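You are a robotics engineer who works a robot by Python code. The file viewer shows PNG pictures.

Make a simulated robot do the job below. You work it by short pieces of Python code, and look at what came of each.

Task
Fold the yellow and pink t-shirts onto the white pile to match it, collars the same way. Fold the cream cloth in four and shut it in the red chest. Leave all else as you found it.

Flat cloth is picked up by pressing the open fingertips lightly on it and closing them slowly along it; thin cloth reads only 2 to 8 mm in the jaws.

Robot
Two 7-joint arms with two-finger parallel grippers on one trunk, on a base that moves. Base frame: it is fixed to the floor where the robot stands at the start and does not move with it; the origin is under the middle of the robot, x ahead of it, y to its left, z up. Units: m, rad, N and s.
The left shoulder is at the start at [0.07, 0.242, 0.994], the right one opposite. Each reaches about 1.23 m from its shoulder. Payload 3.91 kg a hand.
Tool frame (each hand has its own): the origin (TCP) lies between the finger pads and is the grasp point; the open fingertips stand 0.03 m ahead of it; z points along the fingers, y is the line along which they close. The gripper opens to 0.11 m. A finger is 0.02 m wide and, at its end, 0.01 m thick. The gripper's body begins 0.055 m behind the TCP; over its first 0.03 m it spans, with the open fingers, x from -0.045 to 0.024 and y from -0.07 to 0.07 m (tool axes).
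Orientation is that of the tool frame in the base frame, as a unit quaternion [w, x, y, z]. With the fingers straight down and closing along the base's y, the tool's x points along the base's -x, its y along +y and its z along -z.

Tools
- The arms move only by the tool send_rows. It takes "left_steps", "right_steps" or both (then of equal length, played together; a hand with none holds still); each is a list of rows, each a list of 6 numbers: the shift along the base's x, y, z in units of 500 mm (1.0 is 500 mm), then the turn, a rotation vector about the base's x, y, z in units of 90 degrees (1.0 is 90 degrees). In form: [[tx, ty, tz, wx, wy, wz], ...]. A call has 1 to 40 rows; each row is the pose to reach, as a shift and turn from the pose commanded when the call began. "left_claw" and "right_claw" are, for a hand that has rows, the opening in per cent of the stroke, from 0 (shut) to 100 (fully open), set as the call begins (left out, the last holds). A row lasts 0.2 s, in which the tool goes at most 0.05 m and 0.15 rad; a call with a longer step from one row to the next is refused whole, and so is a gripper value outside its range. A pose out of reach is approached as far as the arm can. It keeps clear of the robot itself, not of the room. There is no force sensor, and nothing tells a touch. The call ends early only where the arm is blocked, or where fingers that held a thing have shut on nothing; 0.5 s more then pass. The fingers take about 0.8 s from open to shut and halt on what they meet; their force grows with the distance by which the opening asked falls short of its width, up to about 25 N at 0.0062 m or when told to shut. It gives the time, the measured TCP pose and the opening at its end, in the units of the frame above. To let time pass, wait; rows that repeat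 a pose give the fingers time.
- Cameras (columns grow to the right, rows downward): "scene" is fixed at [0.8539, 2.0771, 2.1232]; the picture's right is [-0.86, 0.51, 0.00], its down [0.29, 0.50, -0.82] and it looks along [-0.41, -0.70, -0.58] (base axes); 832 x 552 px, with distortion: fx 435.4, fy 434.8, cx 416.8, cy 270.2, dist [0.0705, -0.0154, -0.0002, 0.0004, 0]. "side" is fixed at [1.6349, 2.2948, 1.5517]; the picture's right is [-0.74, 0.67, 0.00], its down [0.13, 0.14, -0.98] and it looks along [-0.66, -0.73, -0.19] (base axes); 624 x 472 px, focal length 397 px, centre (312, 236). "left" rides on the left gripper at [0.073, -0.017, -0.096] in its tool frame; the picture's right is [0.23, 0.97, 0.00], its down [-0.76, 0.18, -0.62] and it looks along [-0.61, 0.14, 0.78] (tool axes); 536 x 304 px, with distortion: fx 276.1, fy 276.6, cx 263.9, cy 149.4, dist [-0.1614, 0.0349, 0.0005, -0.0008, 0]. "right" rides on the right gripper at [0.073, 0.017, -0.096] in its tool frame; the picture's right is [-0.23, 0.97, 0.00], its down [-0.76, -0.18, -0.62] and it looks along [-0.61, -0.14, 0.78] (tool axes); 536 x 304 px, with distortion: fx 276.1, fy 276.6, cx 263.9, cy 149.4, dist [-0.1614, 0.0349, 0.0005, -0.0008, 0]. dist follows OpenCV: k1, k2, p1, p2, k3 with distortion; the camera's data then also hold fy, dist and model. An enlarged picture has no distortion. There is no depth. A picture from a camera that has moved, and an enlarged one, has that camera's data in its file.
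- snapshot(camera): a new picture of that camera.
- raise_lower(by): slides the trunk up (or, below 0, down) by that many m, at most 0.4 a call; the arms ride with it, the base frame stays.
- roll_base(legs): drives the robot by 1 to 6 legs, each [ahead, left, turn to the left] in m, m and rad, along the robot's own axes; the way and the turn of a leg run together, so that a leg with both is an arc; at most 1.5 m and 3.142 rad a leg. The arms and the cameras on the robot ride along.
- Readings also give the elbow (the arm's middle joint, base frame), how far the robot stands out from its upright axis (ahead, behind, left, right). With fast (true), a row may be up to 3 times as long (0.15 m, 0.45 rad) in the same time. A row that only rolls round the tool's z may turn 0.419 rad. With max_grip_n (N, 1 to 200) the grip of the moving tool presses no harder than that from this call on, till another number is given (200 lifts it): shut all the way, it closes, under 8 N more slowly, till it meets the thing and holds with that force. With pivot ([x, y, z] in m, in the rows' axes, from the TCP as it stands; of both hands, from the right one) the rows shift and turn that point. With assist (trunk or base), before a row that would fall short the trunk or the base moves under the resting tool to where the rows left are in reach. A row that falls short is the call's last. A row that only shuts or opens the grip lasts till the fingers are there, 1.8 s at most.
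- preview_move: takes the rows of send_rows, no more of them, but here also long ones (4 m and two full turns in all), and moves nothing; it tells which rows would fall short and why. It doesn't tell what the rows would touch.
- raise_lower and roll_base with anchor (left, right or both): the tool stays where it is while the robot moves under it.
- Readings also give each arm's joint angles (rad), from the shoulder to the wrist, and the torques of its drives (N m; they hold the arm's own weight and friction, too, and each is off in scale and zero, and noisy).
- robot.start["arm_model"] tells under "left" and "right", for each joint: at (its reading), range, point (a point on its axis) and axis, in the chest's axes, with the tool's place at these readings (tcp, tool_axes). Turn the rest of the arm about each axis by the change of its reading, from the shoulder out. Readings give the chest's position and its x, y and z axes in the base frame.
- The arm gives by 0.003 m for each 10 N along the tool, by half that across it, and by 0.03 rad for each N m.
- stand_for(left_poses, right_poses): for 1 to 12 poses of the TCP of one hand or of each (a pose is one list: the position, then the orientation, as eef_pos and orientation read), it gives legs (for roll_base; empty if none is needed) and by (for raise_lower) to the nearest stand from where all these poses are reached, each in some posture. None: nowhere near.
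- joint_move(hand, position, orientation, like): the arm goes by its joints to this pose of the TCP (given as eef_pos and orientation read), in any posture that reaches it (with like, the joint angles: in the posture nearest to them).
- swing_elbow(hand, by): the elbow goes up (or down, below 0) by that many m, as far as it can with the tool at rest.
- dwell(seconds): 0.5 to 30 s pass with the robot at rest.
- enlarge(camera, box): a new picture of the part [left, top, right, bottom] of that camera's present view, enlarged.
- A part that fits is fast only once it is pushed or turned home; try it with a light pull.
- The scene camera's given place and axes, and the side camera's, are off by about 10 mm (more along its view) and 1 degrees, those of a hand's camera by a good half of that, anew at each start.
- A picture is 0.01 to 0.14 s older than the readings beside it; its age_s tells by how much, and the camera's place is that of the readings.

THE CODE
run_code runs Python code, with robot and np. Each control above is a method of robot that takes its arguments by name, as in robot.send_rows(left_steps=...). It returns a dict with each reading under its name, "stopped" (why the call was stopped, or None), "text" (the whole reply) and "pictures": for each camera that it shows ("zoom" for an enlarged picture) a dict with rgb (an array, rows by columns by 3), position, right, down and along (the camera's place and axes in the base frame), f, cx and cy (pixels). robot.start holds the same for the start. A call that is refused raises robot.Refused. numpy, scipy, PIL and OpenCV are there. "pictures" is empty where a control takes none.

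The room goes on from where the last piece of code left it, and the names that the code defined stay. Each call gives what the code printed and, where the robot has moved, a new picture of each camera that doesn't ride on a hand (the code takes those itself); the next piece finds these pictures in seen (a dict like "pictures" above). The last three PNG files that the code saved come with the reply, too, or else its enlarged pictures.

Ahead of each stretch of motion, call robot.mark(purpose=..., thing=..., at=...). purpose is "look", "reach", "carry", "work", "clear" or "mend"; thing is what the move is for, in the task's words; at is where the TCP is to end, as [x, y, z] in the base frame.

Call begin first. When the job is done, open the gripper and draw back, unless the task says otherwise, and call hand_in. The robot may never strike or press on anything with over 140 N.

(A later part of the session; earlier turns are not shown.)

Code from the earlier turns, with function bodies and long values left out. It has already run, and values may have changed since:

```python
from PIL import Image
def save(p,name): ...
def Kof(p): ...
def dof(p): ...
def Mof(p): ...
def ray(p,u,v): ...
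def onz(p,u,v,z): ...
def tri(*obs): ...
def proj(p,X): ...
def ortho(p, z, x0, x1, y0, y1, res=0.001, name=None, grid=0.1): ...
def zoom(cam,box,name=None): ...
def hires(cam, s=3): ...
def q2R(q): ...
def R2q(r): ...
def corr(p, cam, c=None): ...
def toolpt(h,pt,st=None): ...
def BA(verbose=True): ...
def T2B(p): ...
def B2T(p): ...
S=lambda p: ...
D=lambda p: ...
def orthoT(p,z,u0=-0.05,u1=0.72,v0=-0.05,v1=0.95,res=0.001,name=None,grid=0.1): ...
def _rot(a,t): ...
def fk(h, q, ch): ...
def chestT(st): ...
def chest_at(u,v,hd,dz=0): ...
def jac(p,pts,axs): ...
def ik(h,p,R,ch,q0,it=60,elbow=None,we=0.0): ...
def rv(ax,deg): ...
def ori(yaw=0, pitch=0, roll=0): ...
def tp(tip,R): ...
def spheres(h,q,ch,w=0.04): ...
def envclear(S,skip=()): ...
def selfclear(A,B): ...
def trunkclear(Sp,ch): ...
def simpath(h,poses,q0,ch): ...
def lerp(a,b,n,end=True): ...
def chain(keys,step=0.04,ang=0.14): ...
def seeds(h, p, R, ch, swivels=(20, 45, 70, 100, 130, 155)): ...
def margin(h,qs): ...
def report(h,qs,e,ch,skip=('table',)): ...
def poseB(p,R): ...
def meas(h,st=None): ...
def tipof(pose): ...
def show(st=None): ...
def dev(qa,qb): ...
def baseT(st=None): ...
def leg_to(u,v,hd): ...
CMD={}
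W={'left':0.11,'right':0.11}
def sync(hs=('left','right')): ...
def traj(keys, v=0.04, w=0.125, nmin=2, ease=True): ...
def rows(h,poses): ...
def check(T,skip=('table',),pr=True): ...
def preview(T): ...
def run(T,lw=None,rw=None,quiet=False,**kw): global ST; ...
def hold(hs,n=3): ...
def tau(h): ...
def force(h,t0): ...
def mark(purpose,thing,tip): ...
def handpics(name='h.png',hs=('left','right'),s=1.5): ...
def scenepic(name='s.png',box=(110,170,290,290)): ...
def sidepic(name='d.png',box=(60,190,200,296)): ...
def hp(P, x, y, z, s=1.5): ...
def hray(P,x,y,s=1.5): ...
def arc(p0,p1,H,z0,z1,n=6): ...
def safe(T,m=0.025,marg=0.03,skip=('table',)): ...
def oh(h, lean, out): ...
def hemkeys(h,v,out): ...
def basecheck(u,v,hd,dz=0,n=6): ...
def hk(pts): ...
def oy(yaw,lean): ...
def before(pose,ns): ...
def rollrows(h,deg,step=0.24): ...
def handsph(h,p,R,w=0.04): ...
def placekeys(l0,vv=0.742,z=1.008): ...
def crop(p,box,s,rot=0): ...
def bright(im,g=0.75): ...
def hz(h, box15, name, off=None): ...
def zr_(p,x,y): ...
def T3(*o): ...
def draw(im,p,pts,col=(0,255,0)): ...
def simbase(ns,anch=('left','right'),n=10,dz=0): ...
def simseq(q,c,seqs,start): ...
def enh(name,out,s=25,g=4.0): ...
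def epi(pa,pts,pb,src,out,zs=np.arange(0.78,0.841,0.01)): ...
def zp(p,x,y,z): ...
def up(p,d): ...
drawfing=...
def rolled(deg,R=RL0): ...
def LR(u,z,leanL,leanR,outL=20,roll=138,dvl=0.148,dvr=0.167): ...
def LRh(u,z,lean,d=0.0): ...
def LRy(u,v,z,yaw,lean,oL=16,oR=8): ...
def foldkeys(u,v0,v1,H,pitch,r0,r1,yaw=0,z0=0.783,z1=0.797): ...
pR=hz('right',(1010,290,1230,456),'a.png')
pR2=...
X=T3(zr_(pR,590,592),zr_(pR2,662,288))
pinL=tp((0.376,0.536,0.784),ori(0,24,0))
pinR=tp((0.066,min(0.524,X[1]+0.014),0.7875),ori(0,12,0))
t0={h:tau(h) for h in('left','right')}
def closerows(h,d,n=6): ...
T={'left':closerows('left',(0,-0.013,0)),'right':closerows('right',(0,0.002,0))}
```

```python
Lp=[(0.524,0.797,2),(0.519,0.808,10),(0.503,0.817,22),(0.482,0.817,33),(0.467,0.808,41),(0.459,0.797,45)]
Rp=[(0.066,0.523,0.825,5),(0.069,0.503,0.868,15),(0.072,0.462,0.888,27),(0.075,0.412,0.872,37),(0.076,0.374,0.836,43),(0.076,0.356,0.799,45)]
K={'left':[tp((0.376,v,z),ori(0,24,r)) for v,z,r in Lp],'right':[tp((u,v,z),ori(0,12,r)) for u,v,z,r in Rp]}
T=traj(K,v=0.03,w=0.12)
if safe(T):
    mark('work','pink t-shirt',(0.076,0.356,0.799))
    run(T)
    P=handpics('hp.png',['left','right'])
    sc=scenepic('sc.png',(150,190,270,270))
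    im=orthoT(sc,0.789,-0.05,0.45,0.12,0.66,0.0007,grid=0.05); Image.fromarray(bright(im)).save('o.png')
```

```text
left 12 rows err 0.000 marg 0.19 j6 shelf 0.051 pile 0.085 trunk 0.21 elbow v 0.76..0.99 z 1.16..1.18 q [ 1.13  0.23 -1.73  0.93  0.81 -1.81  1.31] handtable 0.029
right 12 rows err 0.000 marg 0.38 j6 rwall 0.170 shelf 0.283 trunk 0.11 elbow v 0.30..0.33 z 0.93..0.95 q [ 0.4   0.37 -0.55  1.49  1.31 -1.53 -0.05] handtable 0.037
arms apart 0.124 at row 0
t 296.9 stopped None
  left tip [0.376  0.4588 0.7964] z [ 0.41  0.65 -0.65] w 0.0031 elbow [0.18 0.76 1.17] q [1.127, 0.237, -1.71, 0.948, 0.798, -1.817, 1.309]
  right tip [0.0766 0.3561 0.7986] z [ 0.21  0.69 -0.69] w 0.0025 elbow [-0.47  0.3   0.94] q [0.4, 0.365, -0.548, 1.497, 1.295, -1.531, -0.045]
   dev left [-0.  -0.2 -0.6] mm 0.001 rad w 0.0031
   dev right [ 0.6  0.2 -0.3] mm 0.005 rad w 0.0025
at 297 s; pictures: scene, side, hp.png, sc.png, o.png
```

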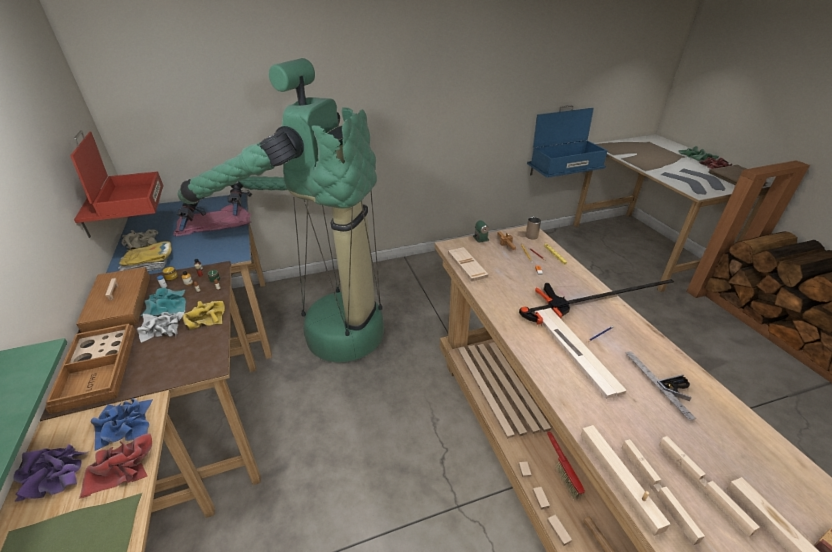

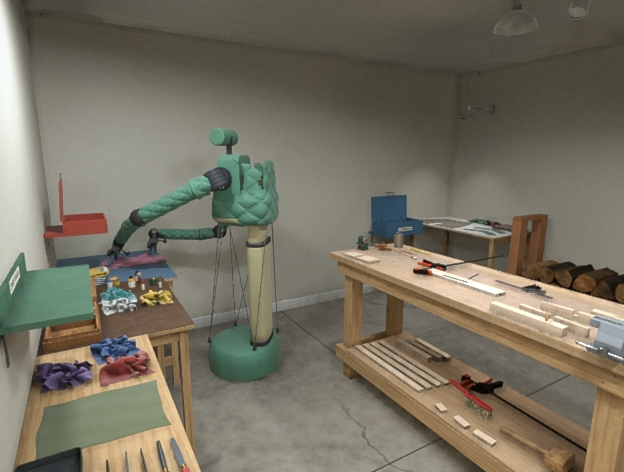

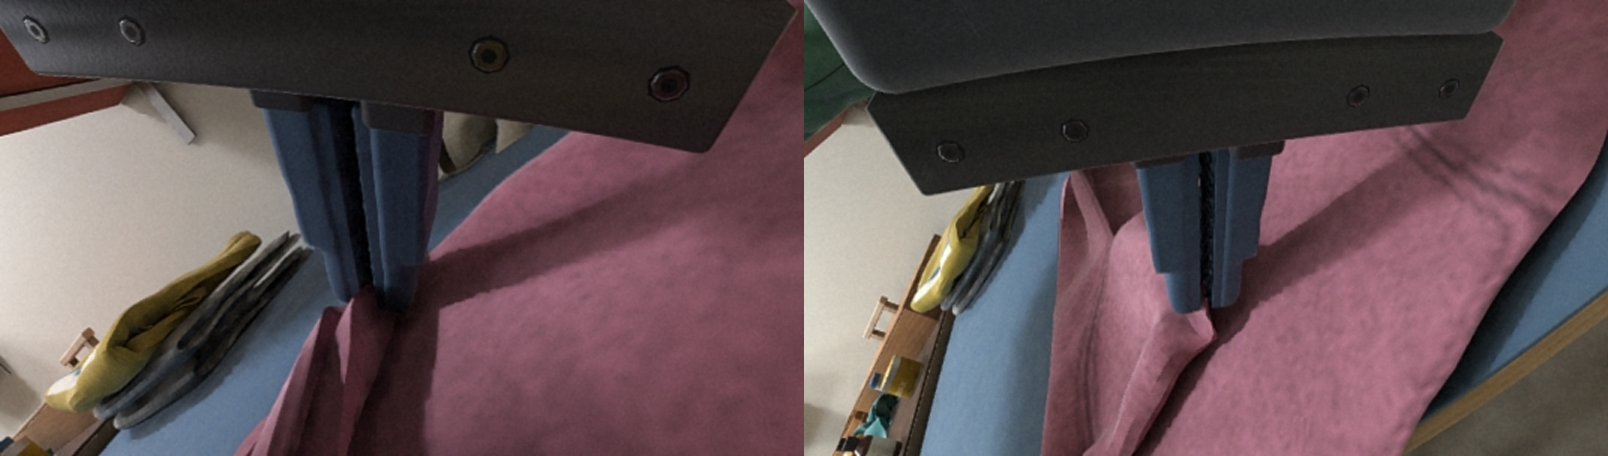

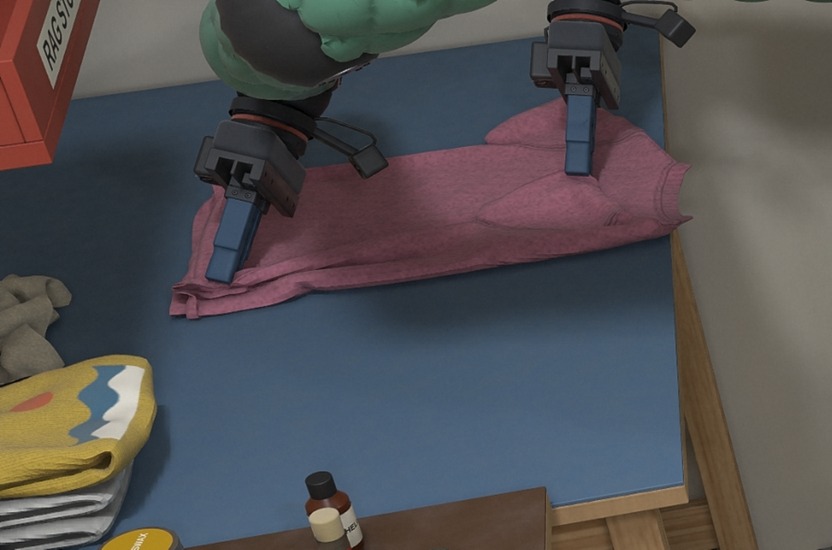

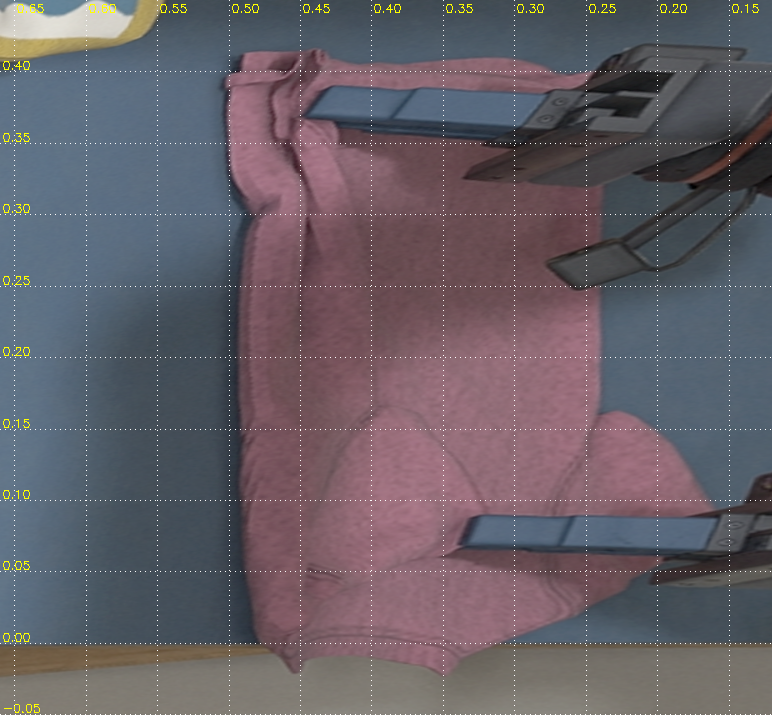

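```python
s2=scenepic('a.png',(170,220,208,245))
d2=sidepic('b.png',(98,252,138,275))
pL=hz('left',(200,240,480,456),'c.png')
```

```text
at 297 s; pictures: a.png, b.png, c.png
```

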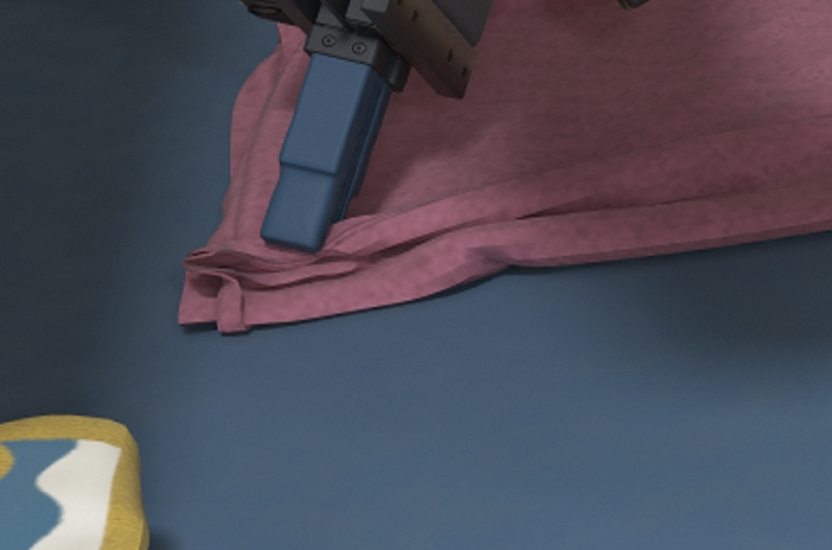

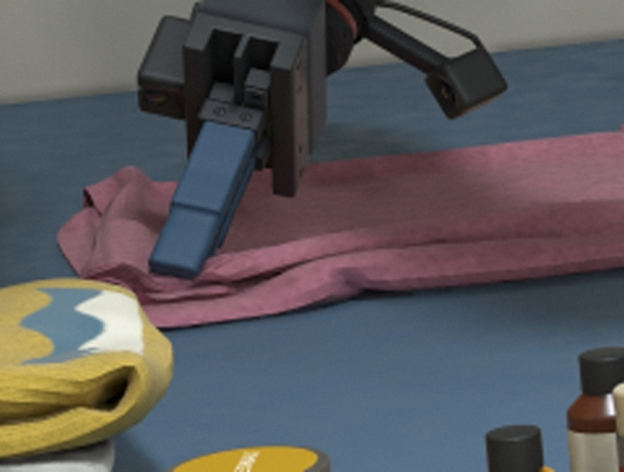

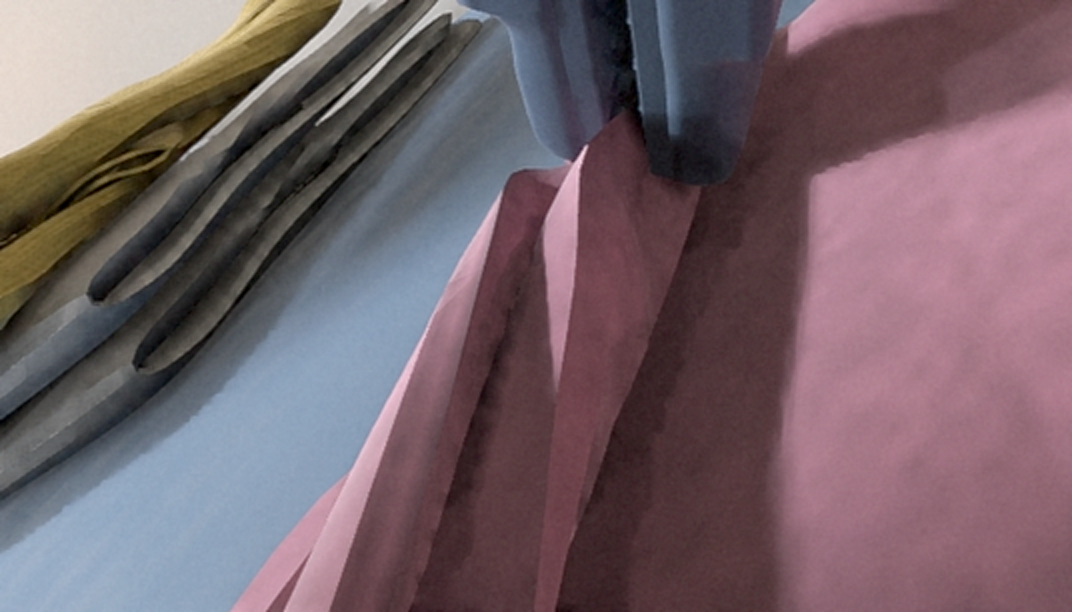

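```python
T=traj({'left':[tp((0.376,0.449,0.796),ori(0,24,47))],'right':[tp((0.076,0.354,0.798),ori(0,12,46))]},v=0.01,ease=False)
run(T,quiet=True)
pl,Rl=CMD['left']; pr_,Rr_=CMD['right']
K={'left':[(pl+[0,-0.006,0.005],Rl),(pl+[0,-0.025,0.015],Rl),tp((0.372,0.415,0.84),ori(0,24,35))],'right':[(pr_+[0,-0.006,0.005],Rr_),(pr_+[0,-0.025,0.015],Rr_),tp((0.08,0.30,0.85),ori(0,12,32))]}
T=traj(K,v=0.025); T={h:[CMD[h]]+T[h] for h in T}
if safe(T):
    mark('clear','pink t-shirt',(0.08,0.30,0.85))
    run(T,lw=0.018,rw=0.018)
    P=handpics('hp.png',['left','right'])
    sc=scenepic('sc.png',(160,195,260,260))
    im=orthoT(sc,0.789,-0.05,0.45,0.12,0.66,0.0007,grid=0.05); Image.fromarray(bright(im)).save('o.png')
```

```text
dev left [ 0.6 -0.5  0. ] mm 0.008 rad w 0.0031
   dev right [0.5 0.5 0.1] mm 0.004 rad w 0.0025
left 7 rows err 0.000 marg 0.18 j6 shelf 0.067 pile 0.214 trunk 0.20 elbow v 0.71..0.76 z 1.17..1.19 q [ 1.18  0.26 -1.66  1.04  0.84 -1.77  1.38] handtable 0.025
right 7 rows err 0.000 marg 0.43 j6 rwall 0.141 shelf 0.352 trunk 0.13 elbow v 0.26..0.30 z 0.94..0.97 q [ 0.48  0.43 -0.58  1.59  1.18 -1.57  0.02] handtable 0.035
arms apart 0.136 at row 6
t 299.9 stopped None
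  left tip [0.3728 0.4147 0.8396] z [ 0.41  0.53 -0.75] w 0.0182 elbow [0.19 0.77 1.19] q [1.169, 0.262, -1.648, 1.038, 0.822, -1.768, 1.377]
  right tip [0.0802 0.2996 0.8501] z [ 0.21  0.52 -0.83] w 0.0176 elbow [-0.47  0.26  0.97] q [0.48, 0.435, -0.581, 1.59, 1.171, -1.569, 0.023]
   dev left [ 0.7 -0.4 -0.4] mm 0.005 rad w 0.0182
   dev right [ 0.2 -0.4  0.1] mm 0.001 rad w 0.0176
at 300 s; pictures: scene, side, hp.png, sc.png, o.png
```

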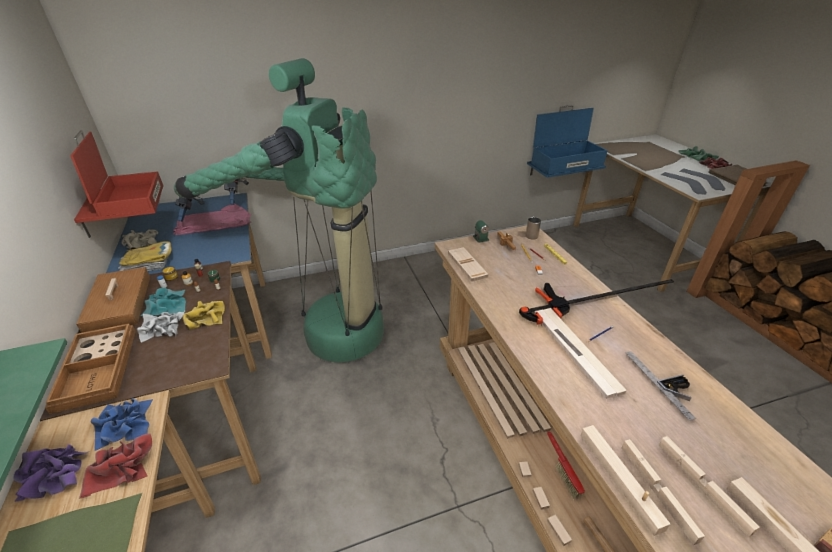

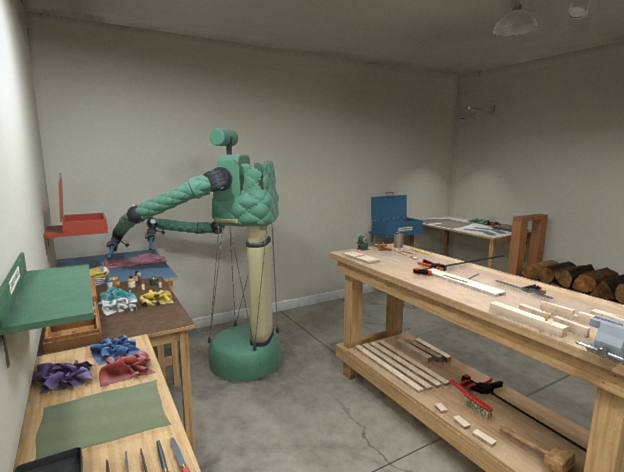

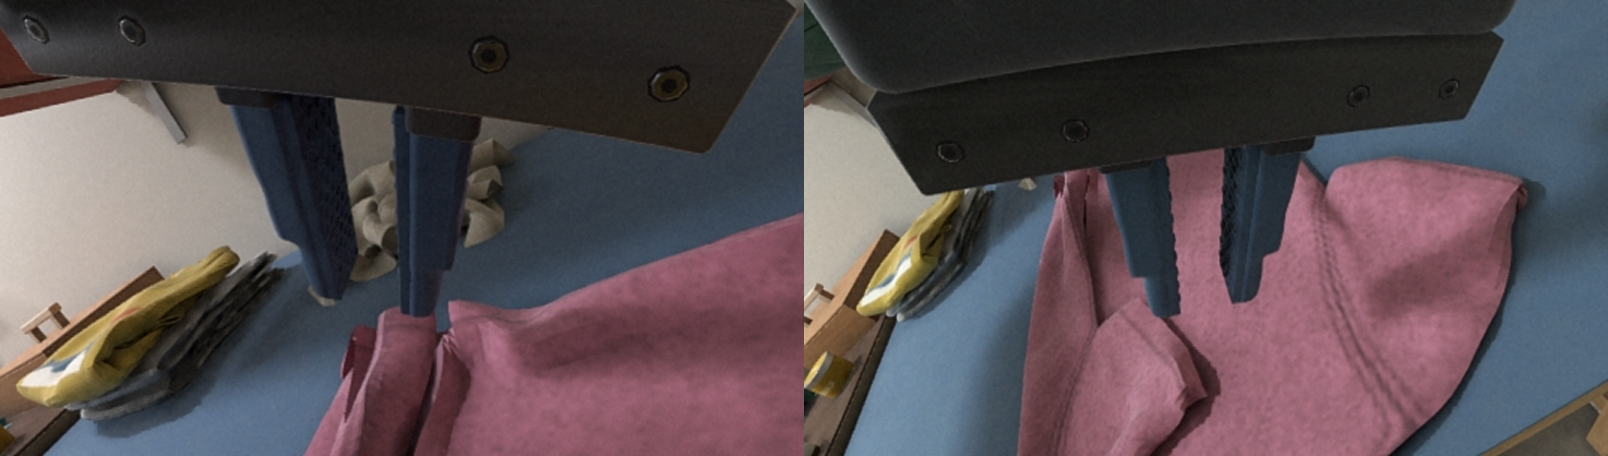

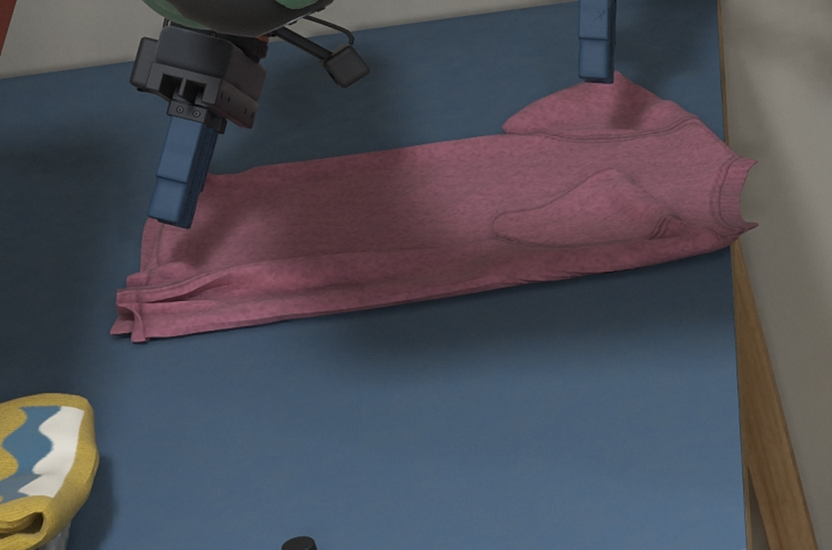

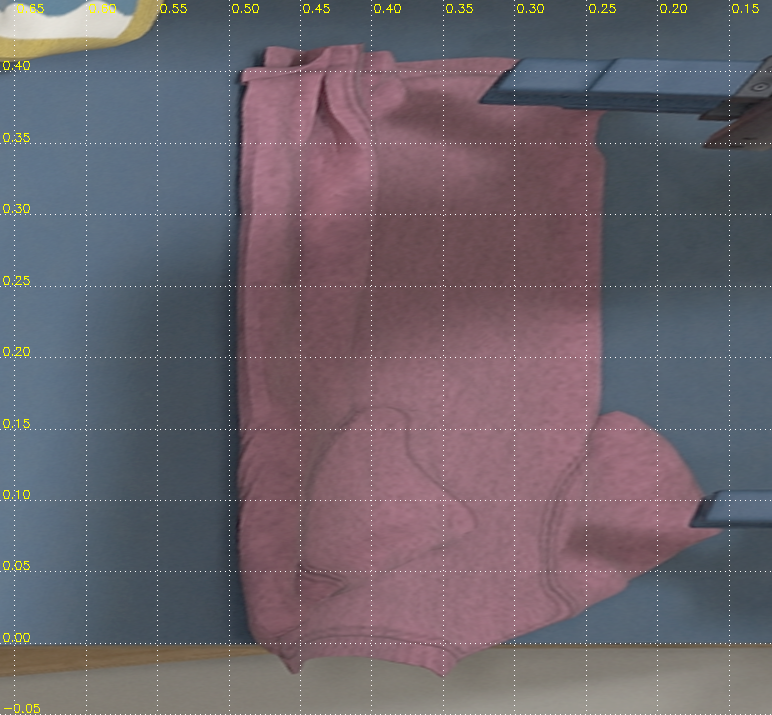

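```python
pinL=tp((0.376,0.266,0.7845),ori(0,24,0)); pinR=tp((0.092,0.181,0.783),ori(0,12,0))
K={'left':[tp((0.374,0.33,0.845),ori(0,24,15)),up(pinL,0.035)],'right':[tp((0.087,0.23,0.85),ori(0,12,14)),up(pinR,0.035)]}
T=traj(K,v=0.04)
if safe(T):
    mark('reach','pink t-shirt',(0.092,0.181,0.783))
    run(T,lw=0.036,rw=0.034)
    P=handpics('hp.png',['left','right']); drawfing(P,{'left':pinL,'right':pinR},W,'hp.png')
```

```text
left 7 rows err 0.000 marg 0.27 j6 shelf 0.066 rwall 0.223 trunk 0.21 elbow v 0.74..0.76 z 1.17..1.19 q [ 1.12  0.2  -1.48  0.95  0.77 -1.27  1.53] handtable 0.079
right 7 rows err 0.000 marg 0.44 j6 rwall 0.136 shelf 0.354 trunk 0.16 elbow v 0.21..0.25 z 0.98..1.01 q [ 0.58  0.51 -0.74  1.55  0.74 -1.47 -0.01] handtable 0.081
arms apart 0.108 at row 6
t 301.8 stopped None
  left tip [0.3765 0.2665 0.8188] z [ 0.4   0.01 -0.92] w 0.0362 elbow [0.17 0.74 1.17] q [1.119, 0.195, -1.484, 0.948, 0.768, -1.271, 1.532]
  right tip [0.0922 0.1813 0.8175] z [ 0.21 -0.   -0.98] w 0.0337 elbow [-0.46  0.22  1.01] q [0.578, 0.511, -0.747, 1.559, 0.733, -1.466, -0.005]
   dev left [ 0.6  0.3 -0.6] mm 0.009 rad w 0.0362
   dev right [ 0.1  0.3 -0.5] mm 0.006 rad w 0.0337
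at 302 s; pictures: scene, side, hp.png
```

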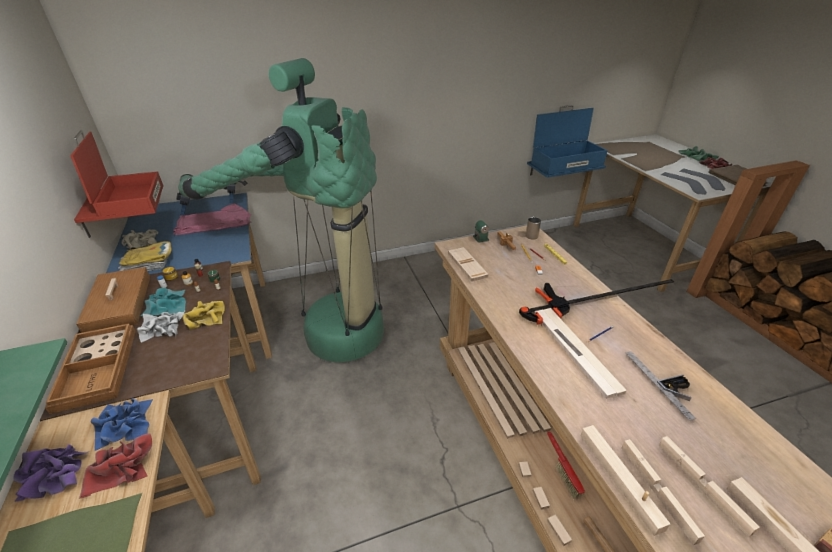

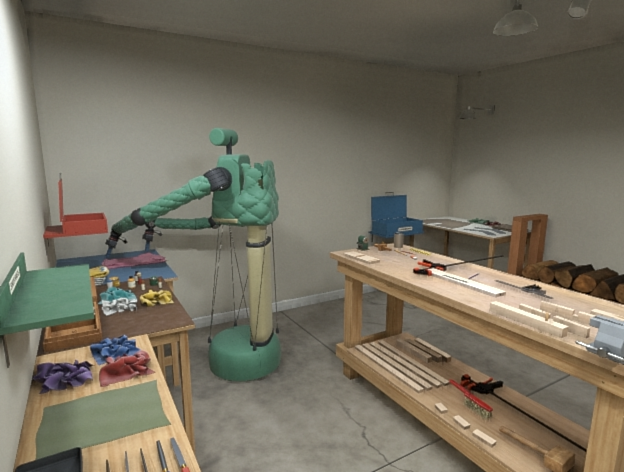

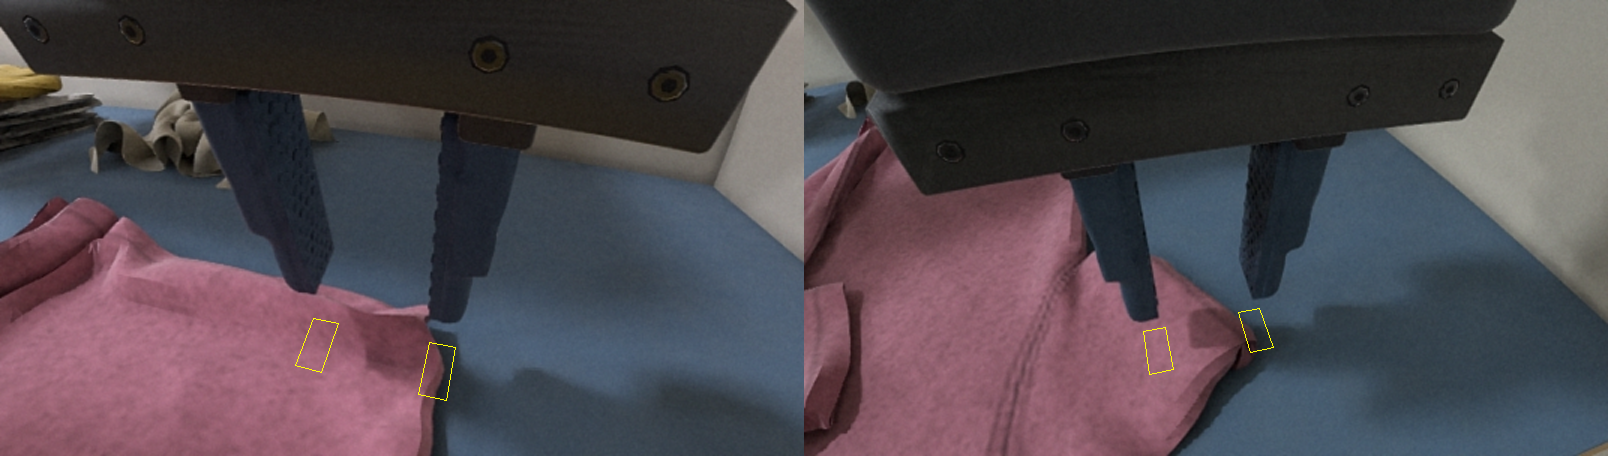

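```python
pinL=tp((0.378,0.264,0.785),ori(0,24,0)); pinR=tp((0.087,0.180,0.783),ori(0,12,0))
T=traj({'left':[up(pinL,0.012),pinL],'right':[up(pinR,0.012),pinR]},v=0.022)
t0={h:tau(h) for h in('left','right')}
if safe(T):
    run(T,quiet=True)
    print({h:np.round(force(h,t0[h]),1) for h in t0})
    run({'left':closerows('left',(0,0.014,0)),'right':closerows('right',(0,0.012,0))},lw=0,rw=0)
    P=handpics('hp.png',['left','right'])
    sc=scenepic('sc.png',(160,195,260,260))
    im=orthoT(sc,0.789,-0.05,0.45,0.12,0.66,0.0007,grid=0.05); Image.fromarray(bright(im)).save('o.png')
```

```text
left 4 rows err 0.000 marg 0.56 j2 shelf 0.077 rwall 0.219 trunk 0.20 elbow v 0.72..0.73 z 1.15..1.17 q [ 1.09  0.16 -1.49  0.87  0.76 -1.22  1.52] handtable 0.044
right 4 rows err 0.000 marg 0.55 j6 rwall 0.135 shelf 0.388 trunk 0.18 elbow v 0.21..0.22 z 1.00..1.01 q [ 0.56  0.5  -0.75  1.52  0.73 -1.42 -0.02] handtable 0.046
arms apart 0.108 at row 0
   dev left [ 0.6 -0.4  1.1] mm 0.006 rad w 0.0362
   dev right [-0.3  0.1  1.2] mm 0.005 rad w 0.0337
{'left': array([0. , 1.9, 5.7]), 'right': array([-0.2, -0.1,  3.6])}
t 304.5 stopped None
  left tip [0.3779 0.2773 0.7861] z [ 0.41  0.   -0.91] w 0.0077 elbow [0.16 0.74 1.16] q [1.091, 0.192, -1.499, 0.911, 0.757, -1.218, 1.534]
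  right tip [0.0874 0.1916 0.7841] z [ 0.21  0.   -0.98] w 0.0052 elbow [-0.47  0.23  1.  ] q [0.548, 0.499, -0.759, 1.531, 0.712, -1.421, -0.01]
   dev left [-0.1 -0.7  1.1] mm 0.005 rad w 0.0077
   dev right [ 0.3 -0.5  1.1] mm 0.006 rad w 0.0052
at 304 s; pictures: scene, side, hp.png, sc.png, o.png
```

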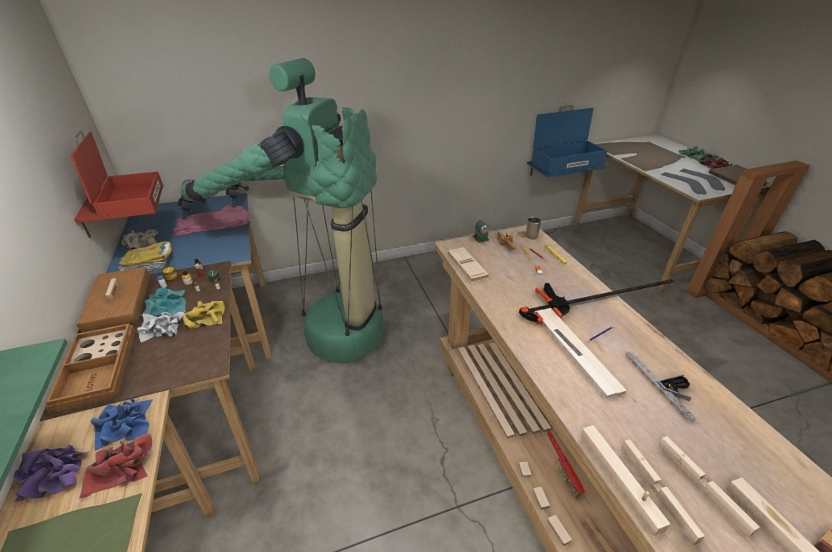

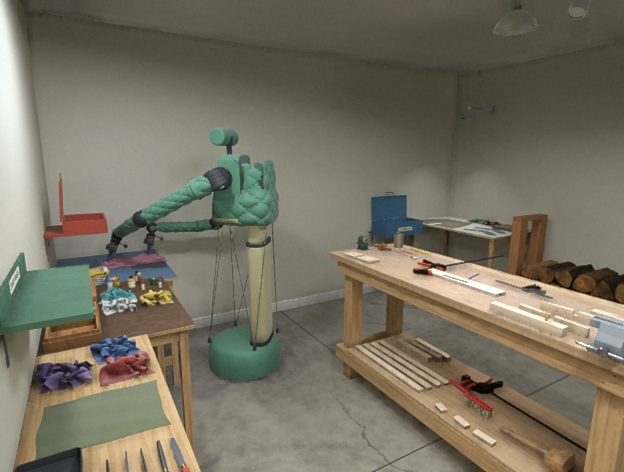

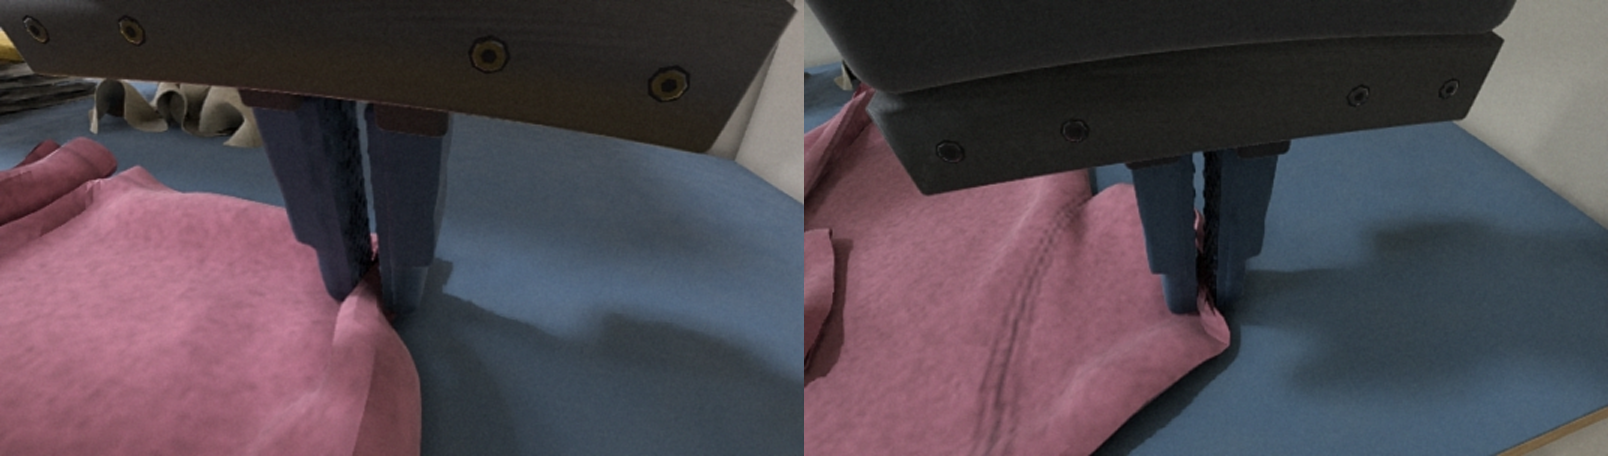

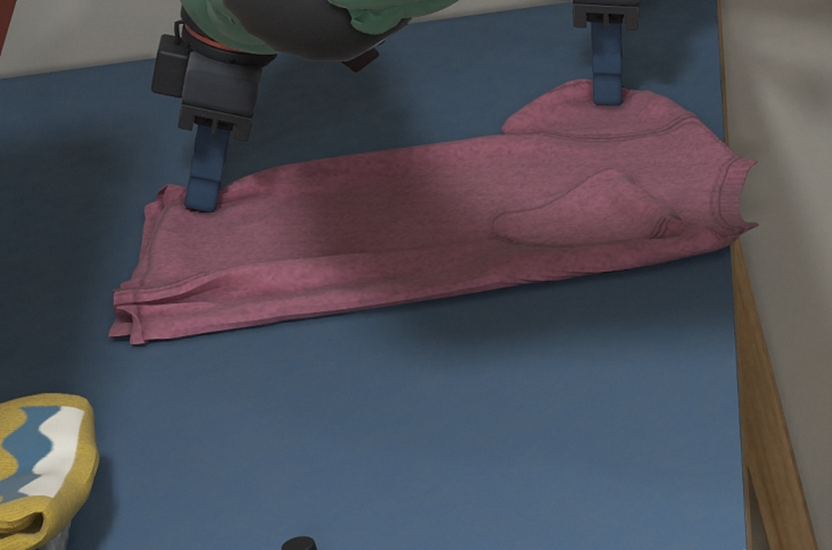

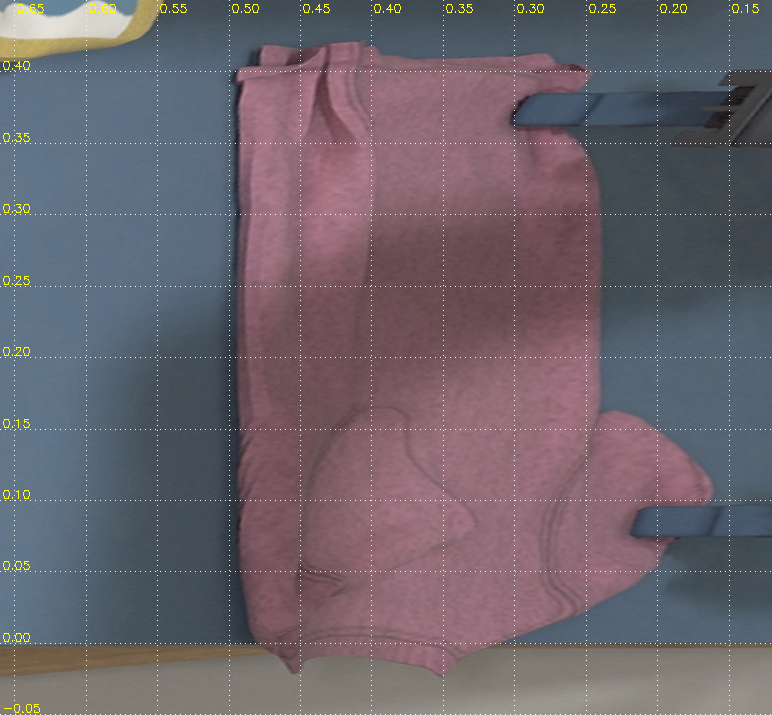

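```python
Lp=[(0.277,0.798,-2),(0.285,0.812,-10),(0.305,0.822,-22),(0.332,0.822,-33),(0.353,0.811,-41),(0.363,0.798,-45)]
Rp=[(0.087,0.196,0.815,-4),(0.087,0.225,0.862,-13),(0.087,0.29,0.888,-25),(0.087,0.365,0.88,-36),(0.087,0.418,0.845,-43),(0.087,0.438,0.806,-45)]
K={'left':[tp((0.378,v,z),ori(0,24,r)) for v,z,r in Lp],'right':[tp((u,v,z),ori(0,12,r)) for u,v,z,r in Rp]}
T=traj(K,v=0.033,w=0.12)
if safe(T):
    mark('work','pink t-shirt',(0.087,0.438,0.806))
    run(T)
    P=handpics('hp.png',['left','right'])
    sc=scenepic('sc.png',(160,195,260,260))
    im=orthoT(sc,0.789,-0.05,0.45,0.12,0.66,0.0007,grid=0.05); Image.fromarray(bright(im)).save('o.png')
```

```text
left 13 rows err 0.000 marg 0.60 j2 shelf 0.058 bottles 0.127 trunk 0.20 elbow v 0.74..0.98 z 1.09..1.16 q [ 0.83  0.59 -1.28  1.39  0.39 -0.58  1.98] handtable 0.030
right 13 rows err 0.000 marg 0.12 j6 rwall 0.147 shelf 0.272 trunk 0.12 elbow v 0.21..0.31 z 0.96..1.01 q [ 0.58  0.28 -1.29  1.74 -0.16 -1.87  0.42] handtable 0.044
arms apart 0.113 at row 1
t 308.4 stopped None
  left tip [0.3782 0.3628 0.7974] z [ 0.41 -0.64 -0.65] w 0.004 elbow [0.18 0.98 1.09] q [0.815, 0.578, -1.264, 1.389, 0.387, -0.583, 1.967]
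  right tip [0.0869 0.4381 0.8063] z [ 0.21 -0.69 -0.69] w 0.005 elbow [-0.38  0.31  0.96] q [0.569, 0.281, -1.283, 1.735, -0.175, -1.862, 0.407]
   dev left [ 0.2 -0.2 -0.6] mm 0.003 rad w 0.004
   dev right [-0.1  0.2  0.3] mm 0.005 rad w 0.005
at 309 s; pictures: scene, side, hp.png, sc.png, o.png
```

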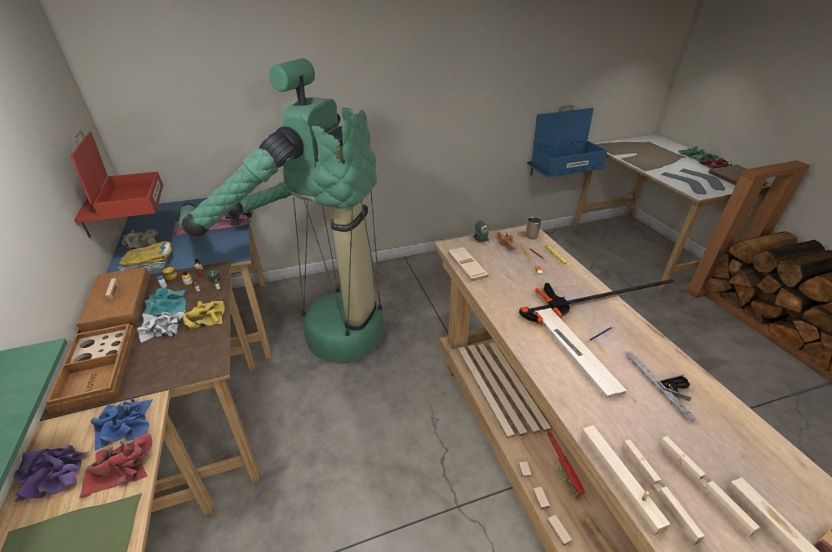

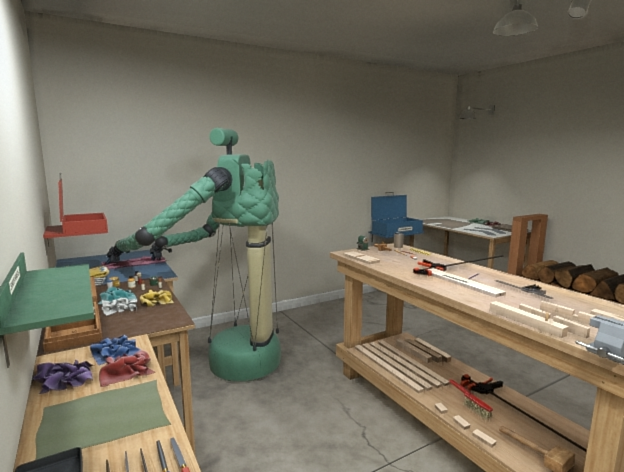

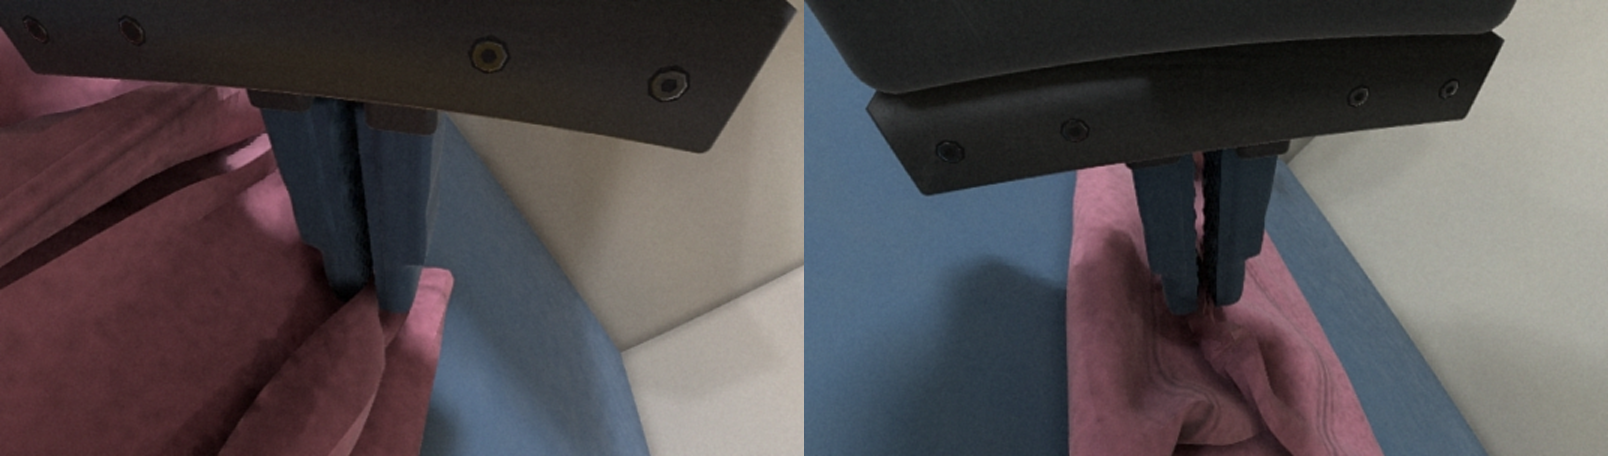

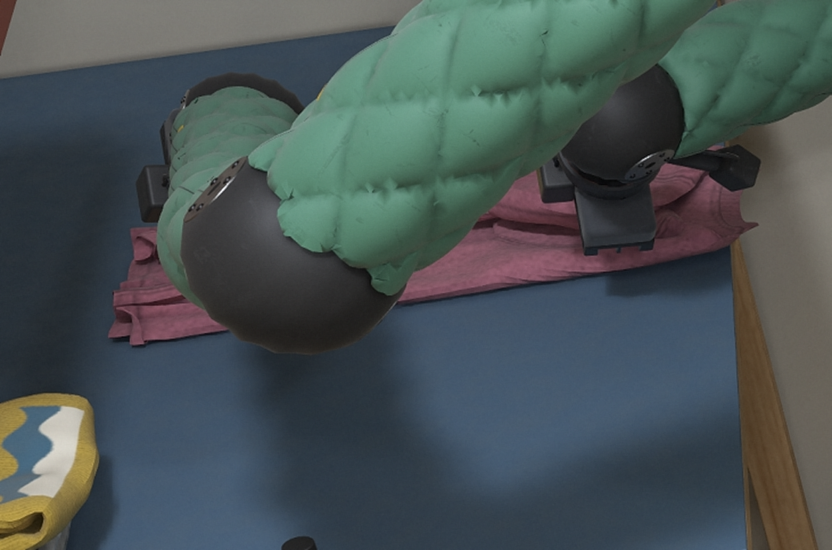

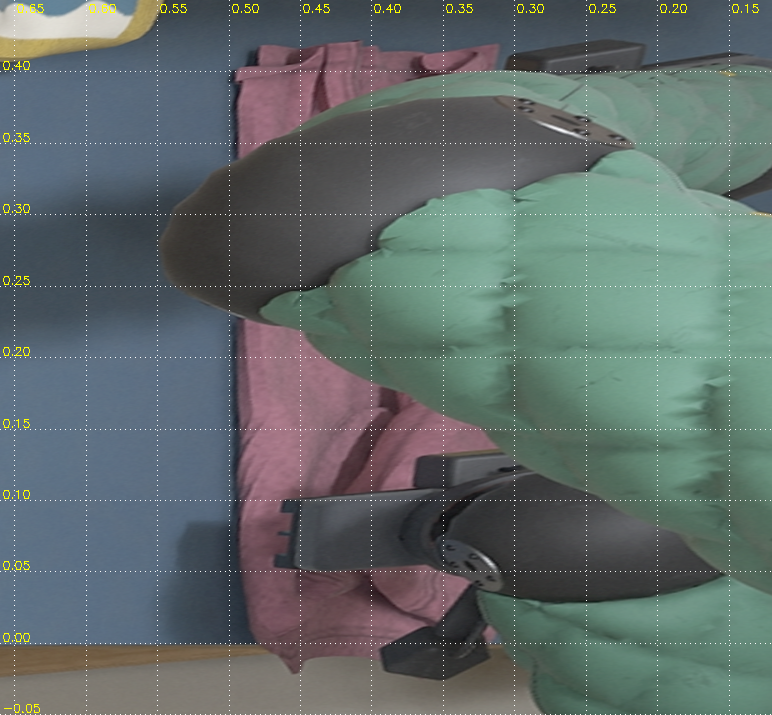

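```python
for x,y in((452,280),(435,370),(420,450),(1266,235),(1320,335),(1383,452),(1075,200),(1066,320),(1070,450)): print((x,y),hp(P,x,y,0.788),hp(P,x,y,0.795))
```

```text
(452, 280) [0.4387 0.3227 0.788 ] [0.4243 0.3293 0.795 ]
(435, 370) [0.3793 0.3217 0.788 ] [0.37   0.3283 0.795 ]
(420, 450) [0.3459 0.3207 0.788 ] [0.3394 0.3275 0.795 ]
(1266, 235) [0.2233 0.3112 0.788 ] [0.2041 0.3287 0.795 ]
(1320, 335) [0.1217 0.3069 0.788 ] [0.1105 0.3248 0.795 ]
(1383, 452) [0.0418 0.3017 0.788 ] [0.0369 0.32   0.795 ]
(1075, 200) [0.1308 0.4838 0.788 ] [0.1189 0.4877 0.795 ]
(1066, 320) [0.065  0.4852 0.788 ] [0.0582 0.4889 0.795 ]
(1070, 450) [0.0249 0.4835 0.788 ] [0.0214 0.4874 0.795 ]
at 309 s; pictures: none, as the robot has not moved
```

```python
pl,Rl=CMD['left']; pr_,Rr_=CMD['right']
K={'left':[(pl+[0,0.007,0.005],Rl),(pl+[0,0.028,0.014],Rl),tp((0.36,0.415,0.85),ori(0,24,-22)),tp((0.345,0.405,0.86),ori(0,20,0))],
   'right':[(pr_+[0,0.007,0.005],Rr_),(pr_+[0,0.026,0.016],Rr_),tp((0.09,0.465,0.86),ori(0,12,-22)),tp((0.10,0.41,0.87),ori(0,12,0))]}
T=traj(K,v=0.028,w=0.13); T={h:[CMD[h]]+T[h] for h in T}
if safe(T):
    mark('clear','pink t-shirt',(0.10,0.41,0.87))
    run(T,lw=0.018,rw=0.02)
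    P=handpics('hp.png',['left','right'])
    sc=scenepic('sc.png',(160,195,260,260)); sd=sidepic('sd.png',(95,235,185,285))
```

```text
left 11 rows err 0.000 marg 0.61 j6 shelf 0.055 bottles 0.122 trunk 0.23 elbow v 0.90..1.01 z 1.08..1.18 q [ 1.1   0.5  -1.47  1.42  0.82 -1.39  1.64] handtable 0.030
right 11 rows err 0.000 marg 0.10 j6 rwall 0.245 shelf 0.258 trunk 0.11 elbow v 0.31..0.32 z 0.95..0.96 q [ 0.48  0.32 -0.79  1.83  0.53 -1.71  0.25] handtable 0.044
arms apart 0.066 at row 10
t 315.9 stopped None
  left tip [0.3451 0.405  0.8604] z [ 0.34 -0.   -0.94] w 0.018 elbow [0.23 0.9  1.19] q [1.107, 0.51, -1.484, 1.429, 0.829, -1.384, 1.642]
  right tip [0.1002 0.4098 0.87  ] z [ 0.21 -0.   -0.98] w 0.0202 elbow [-0.42  0.31  0.95] q [0.48, 0.319, -0.799, 1.838, 0.527, -1.709, 0.253]
   dev left [0.3 0.  0.5] mm 0.008 rad w 0.018
   dev right [ 0.2 -0.1 -0. ] mm 0.003 rad w 0.0202
at 316 s; pictures: scene, side, hp.png, sc.png, sd.png
```

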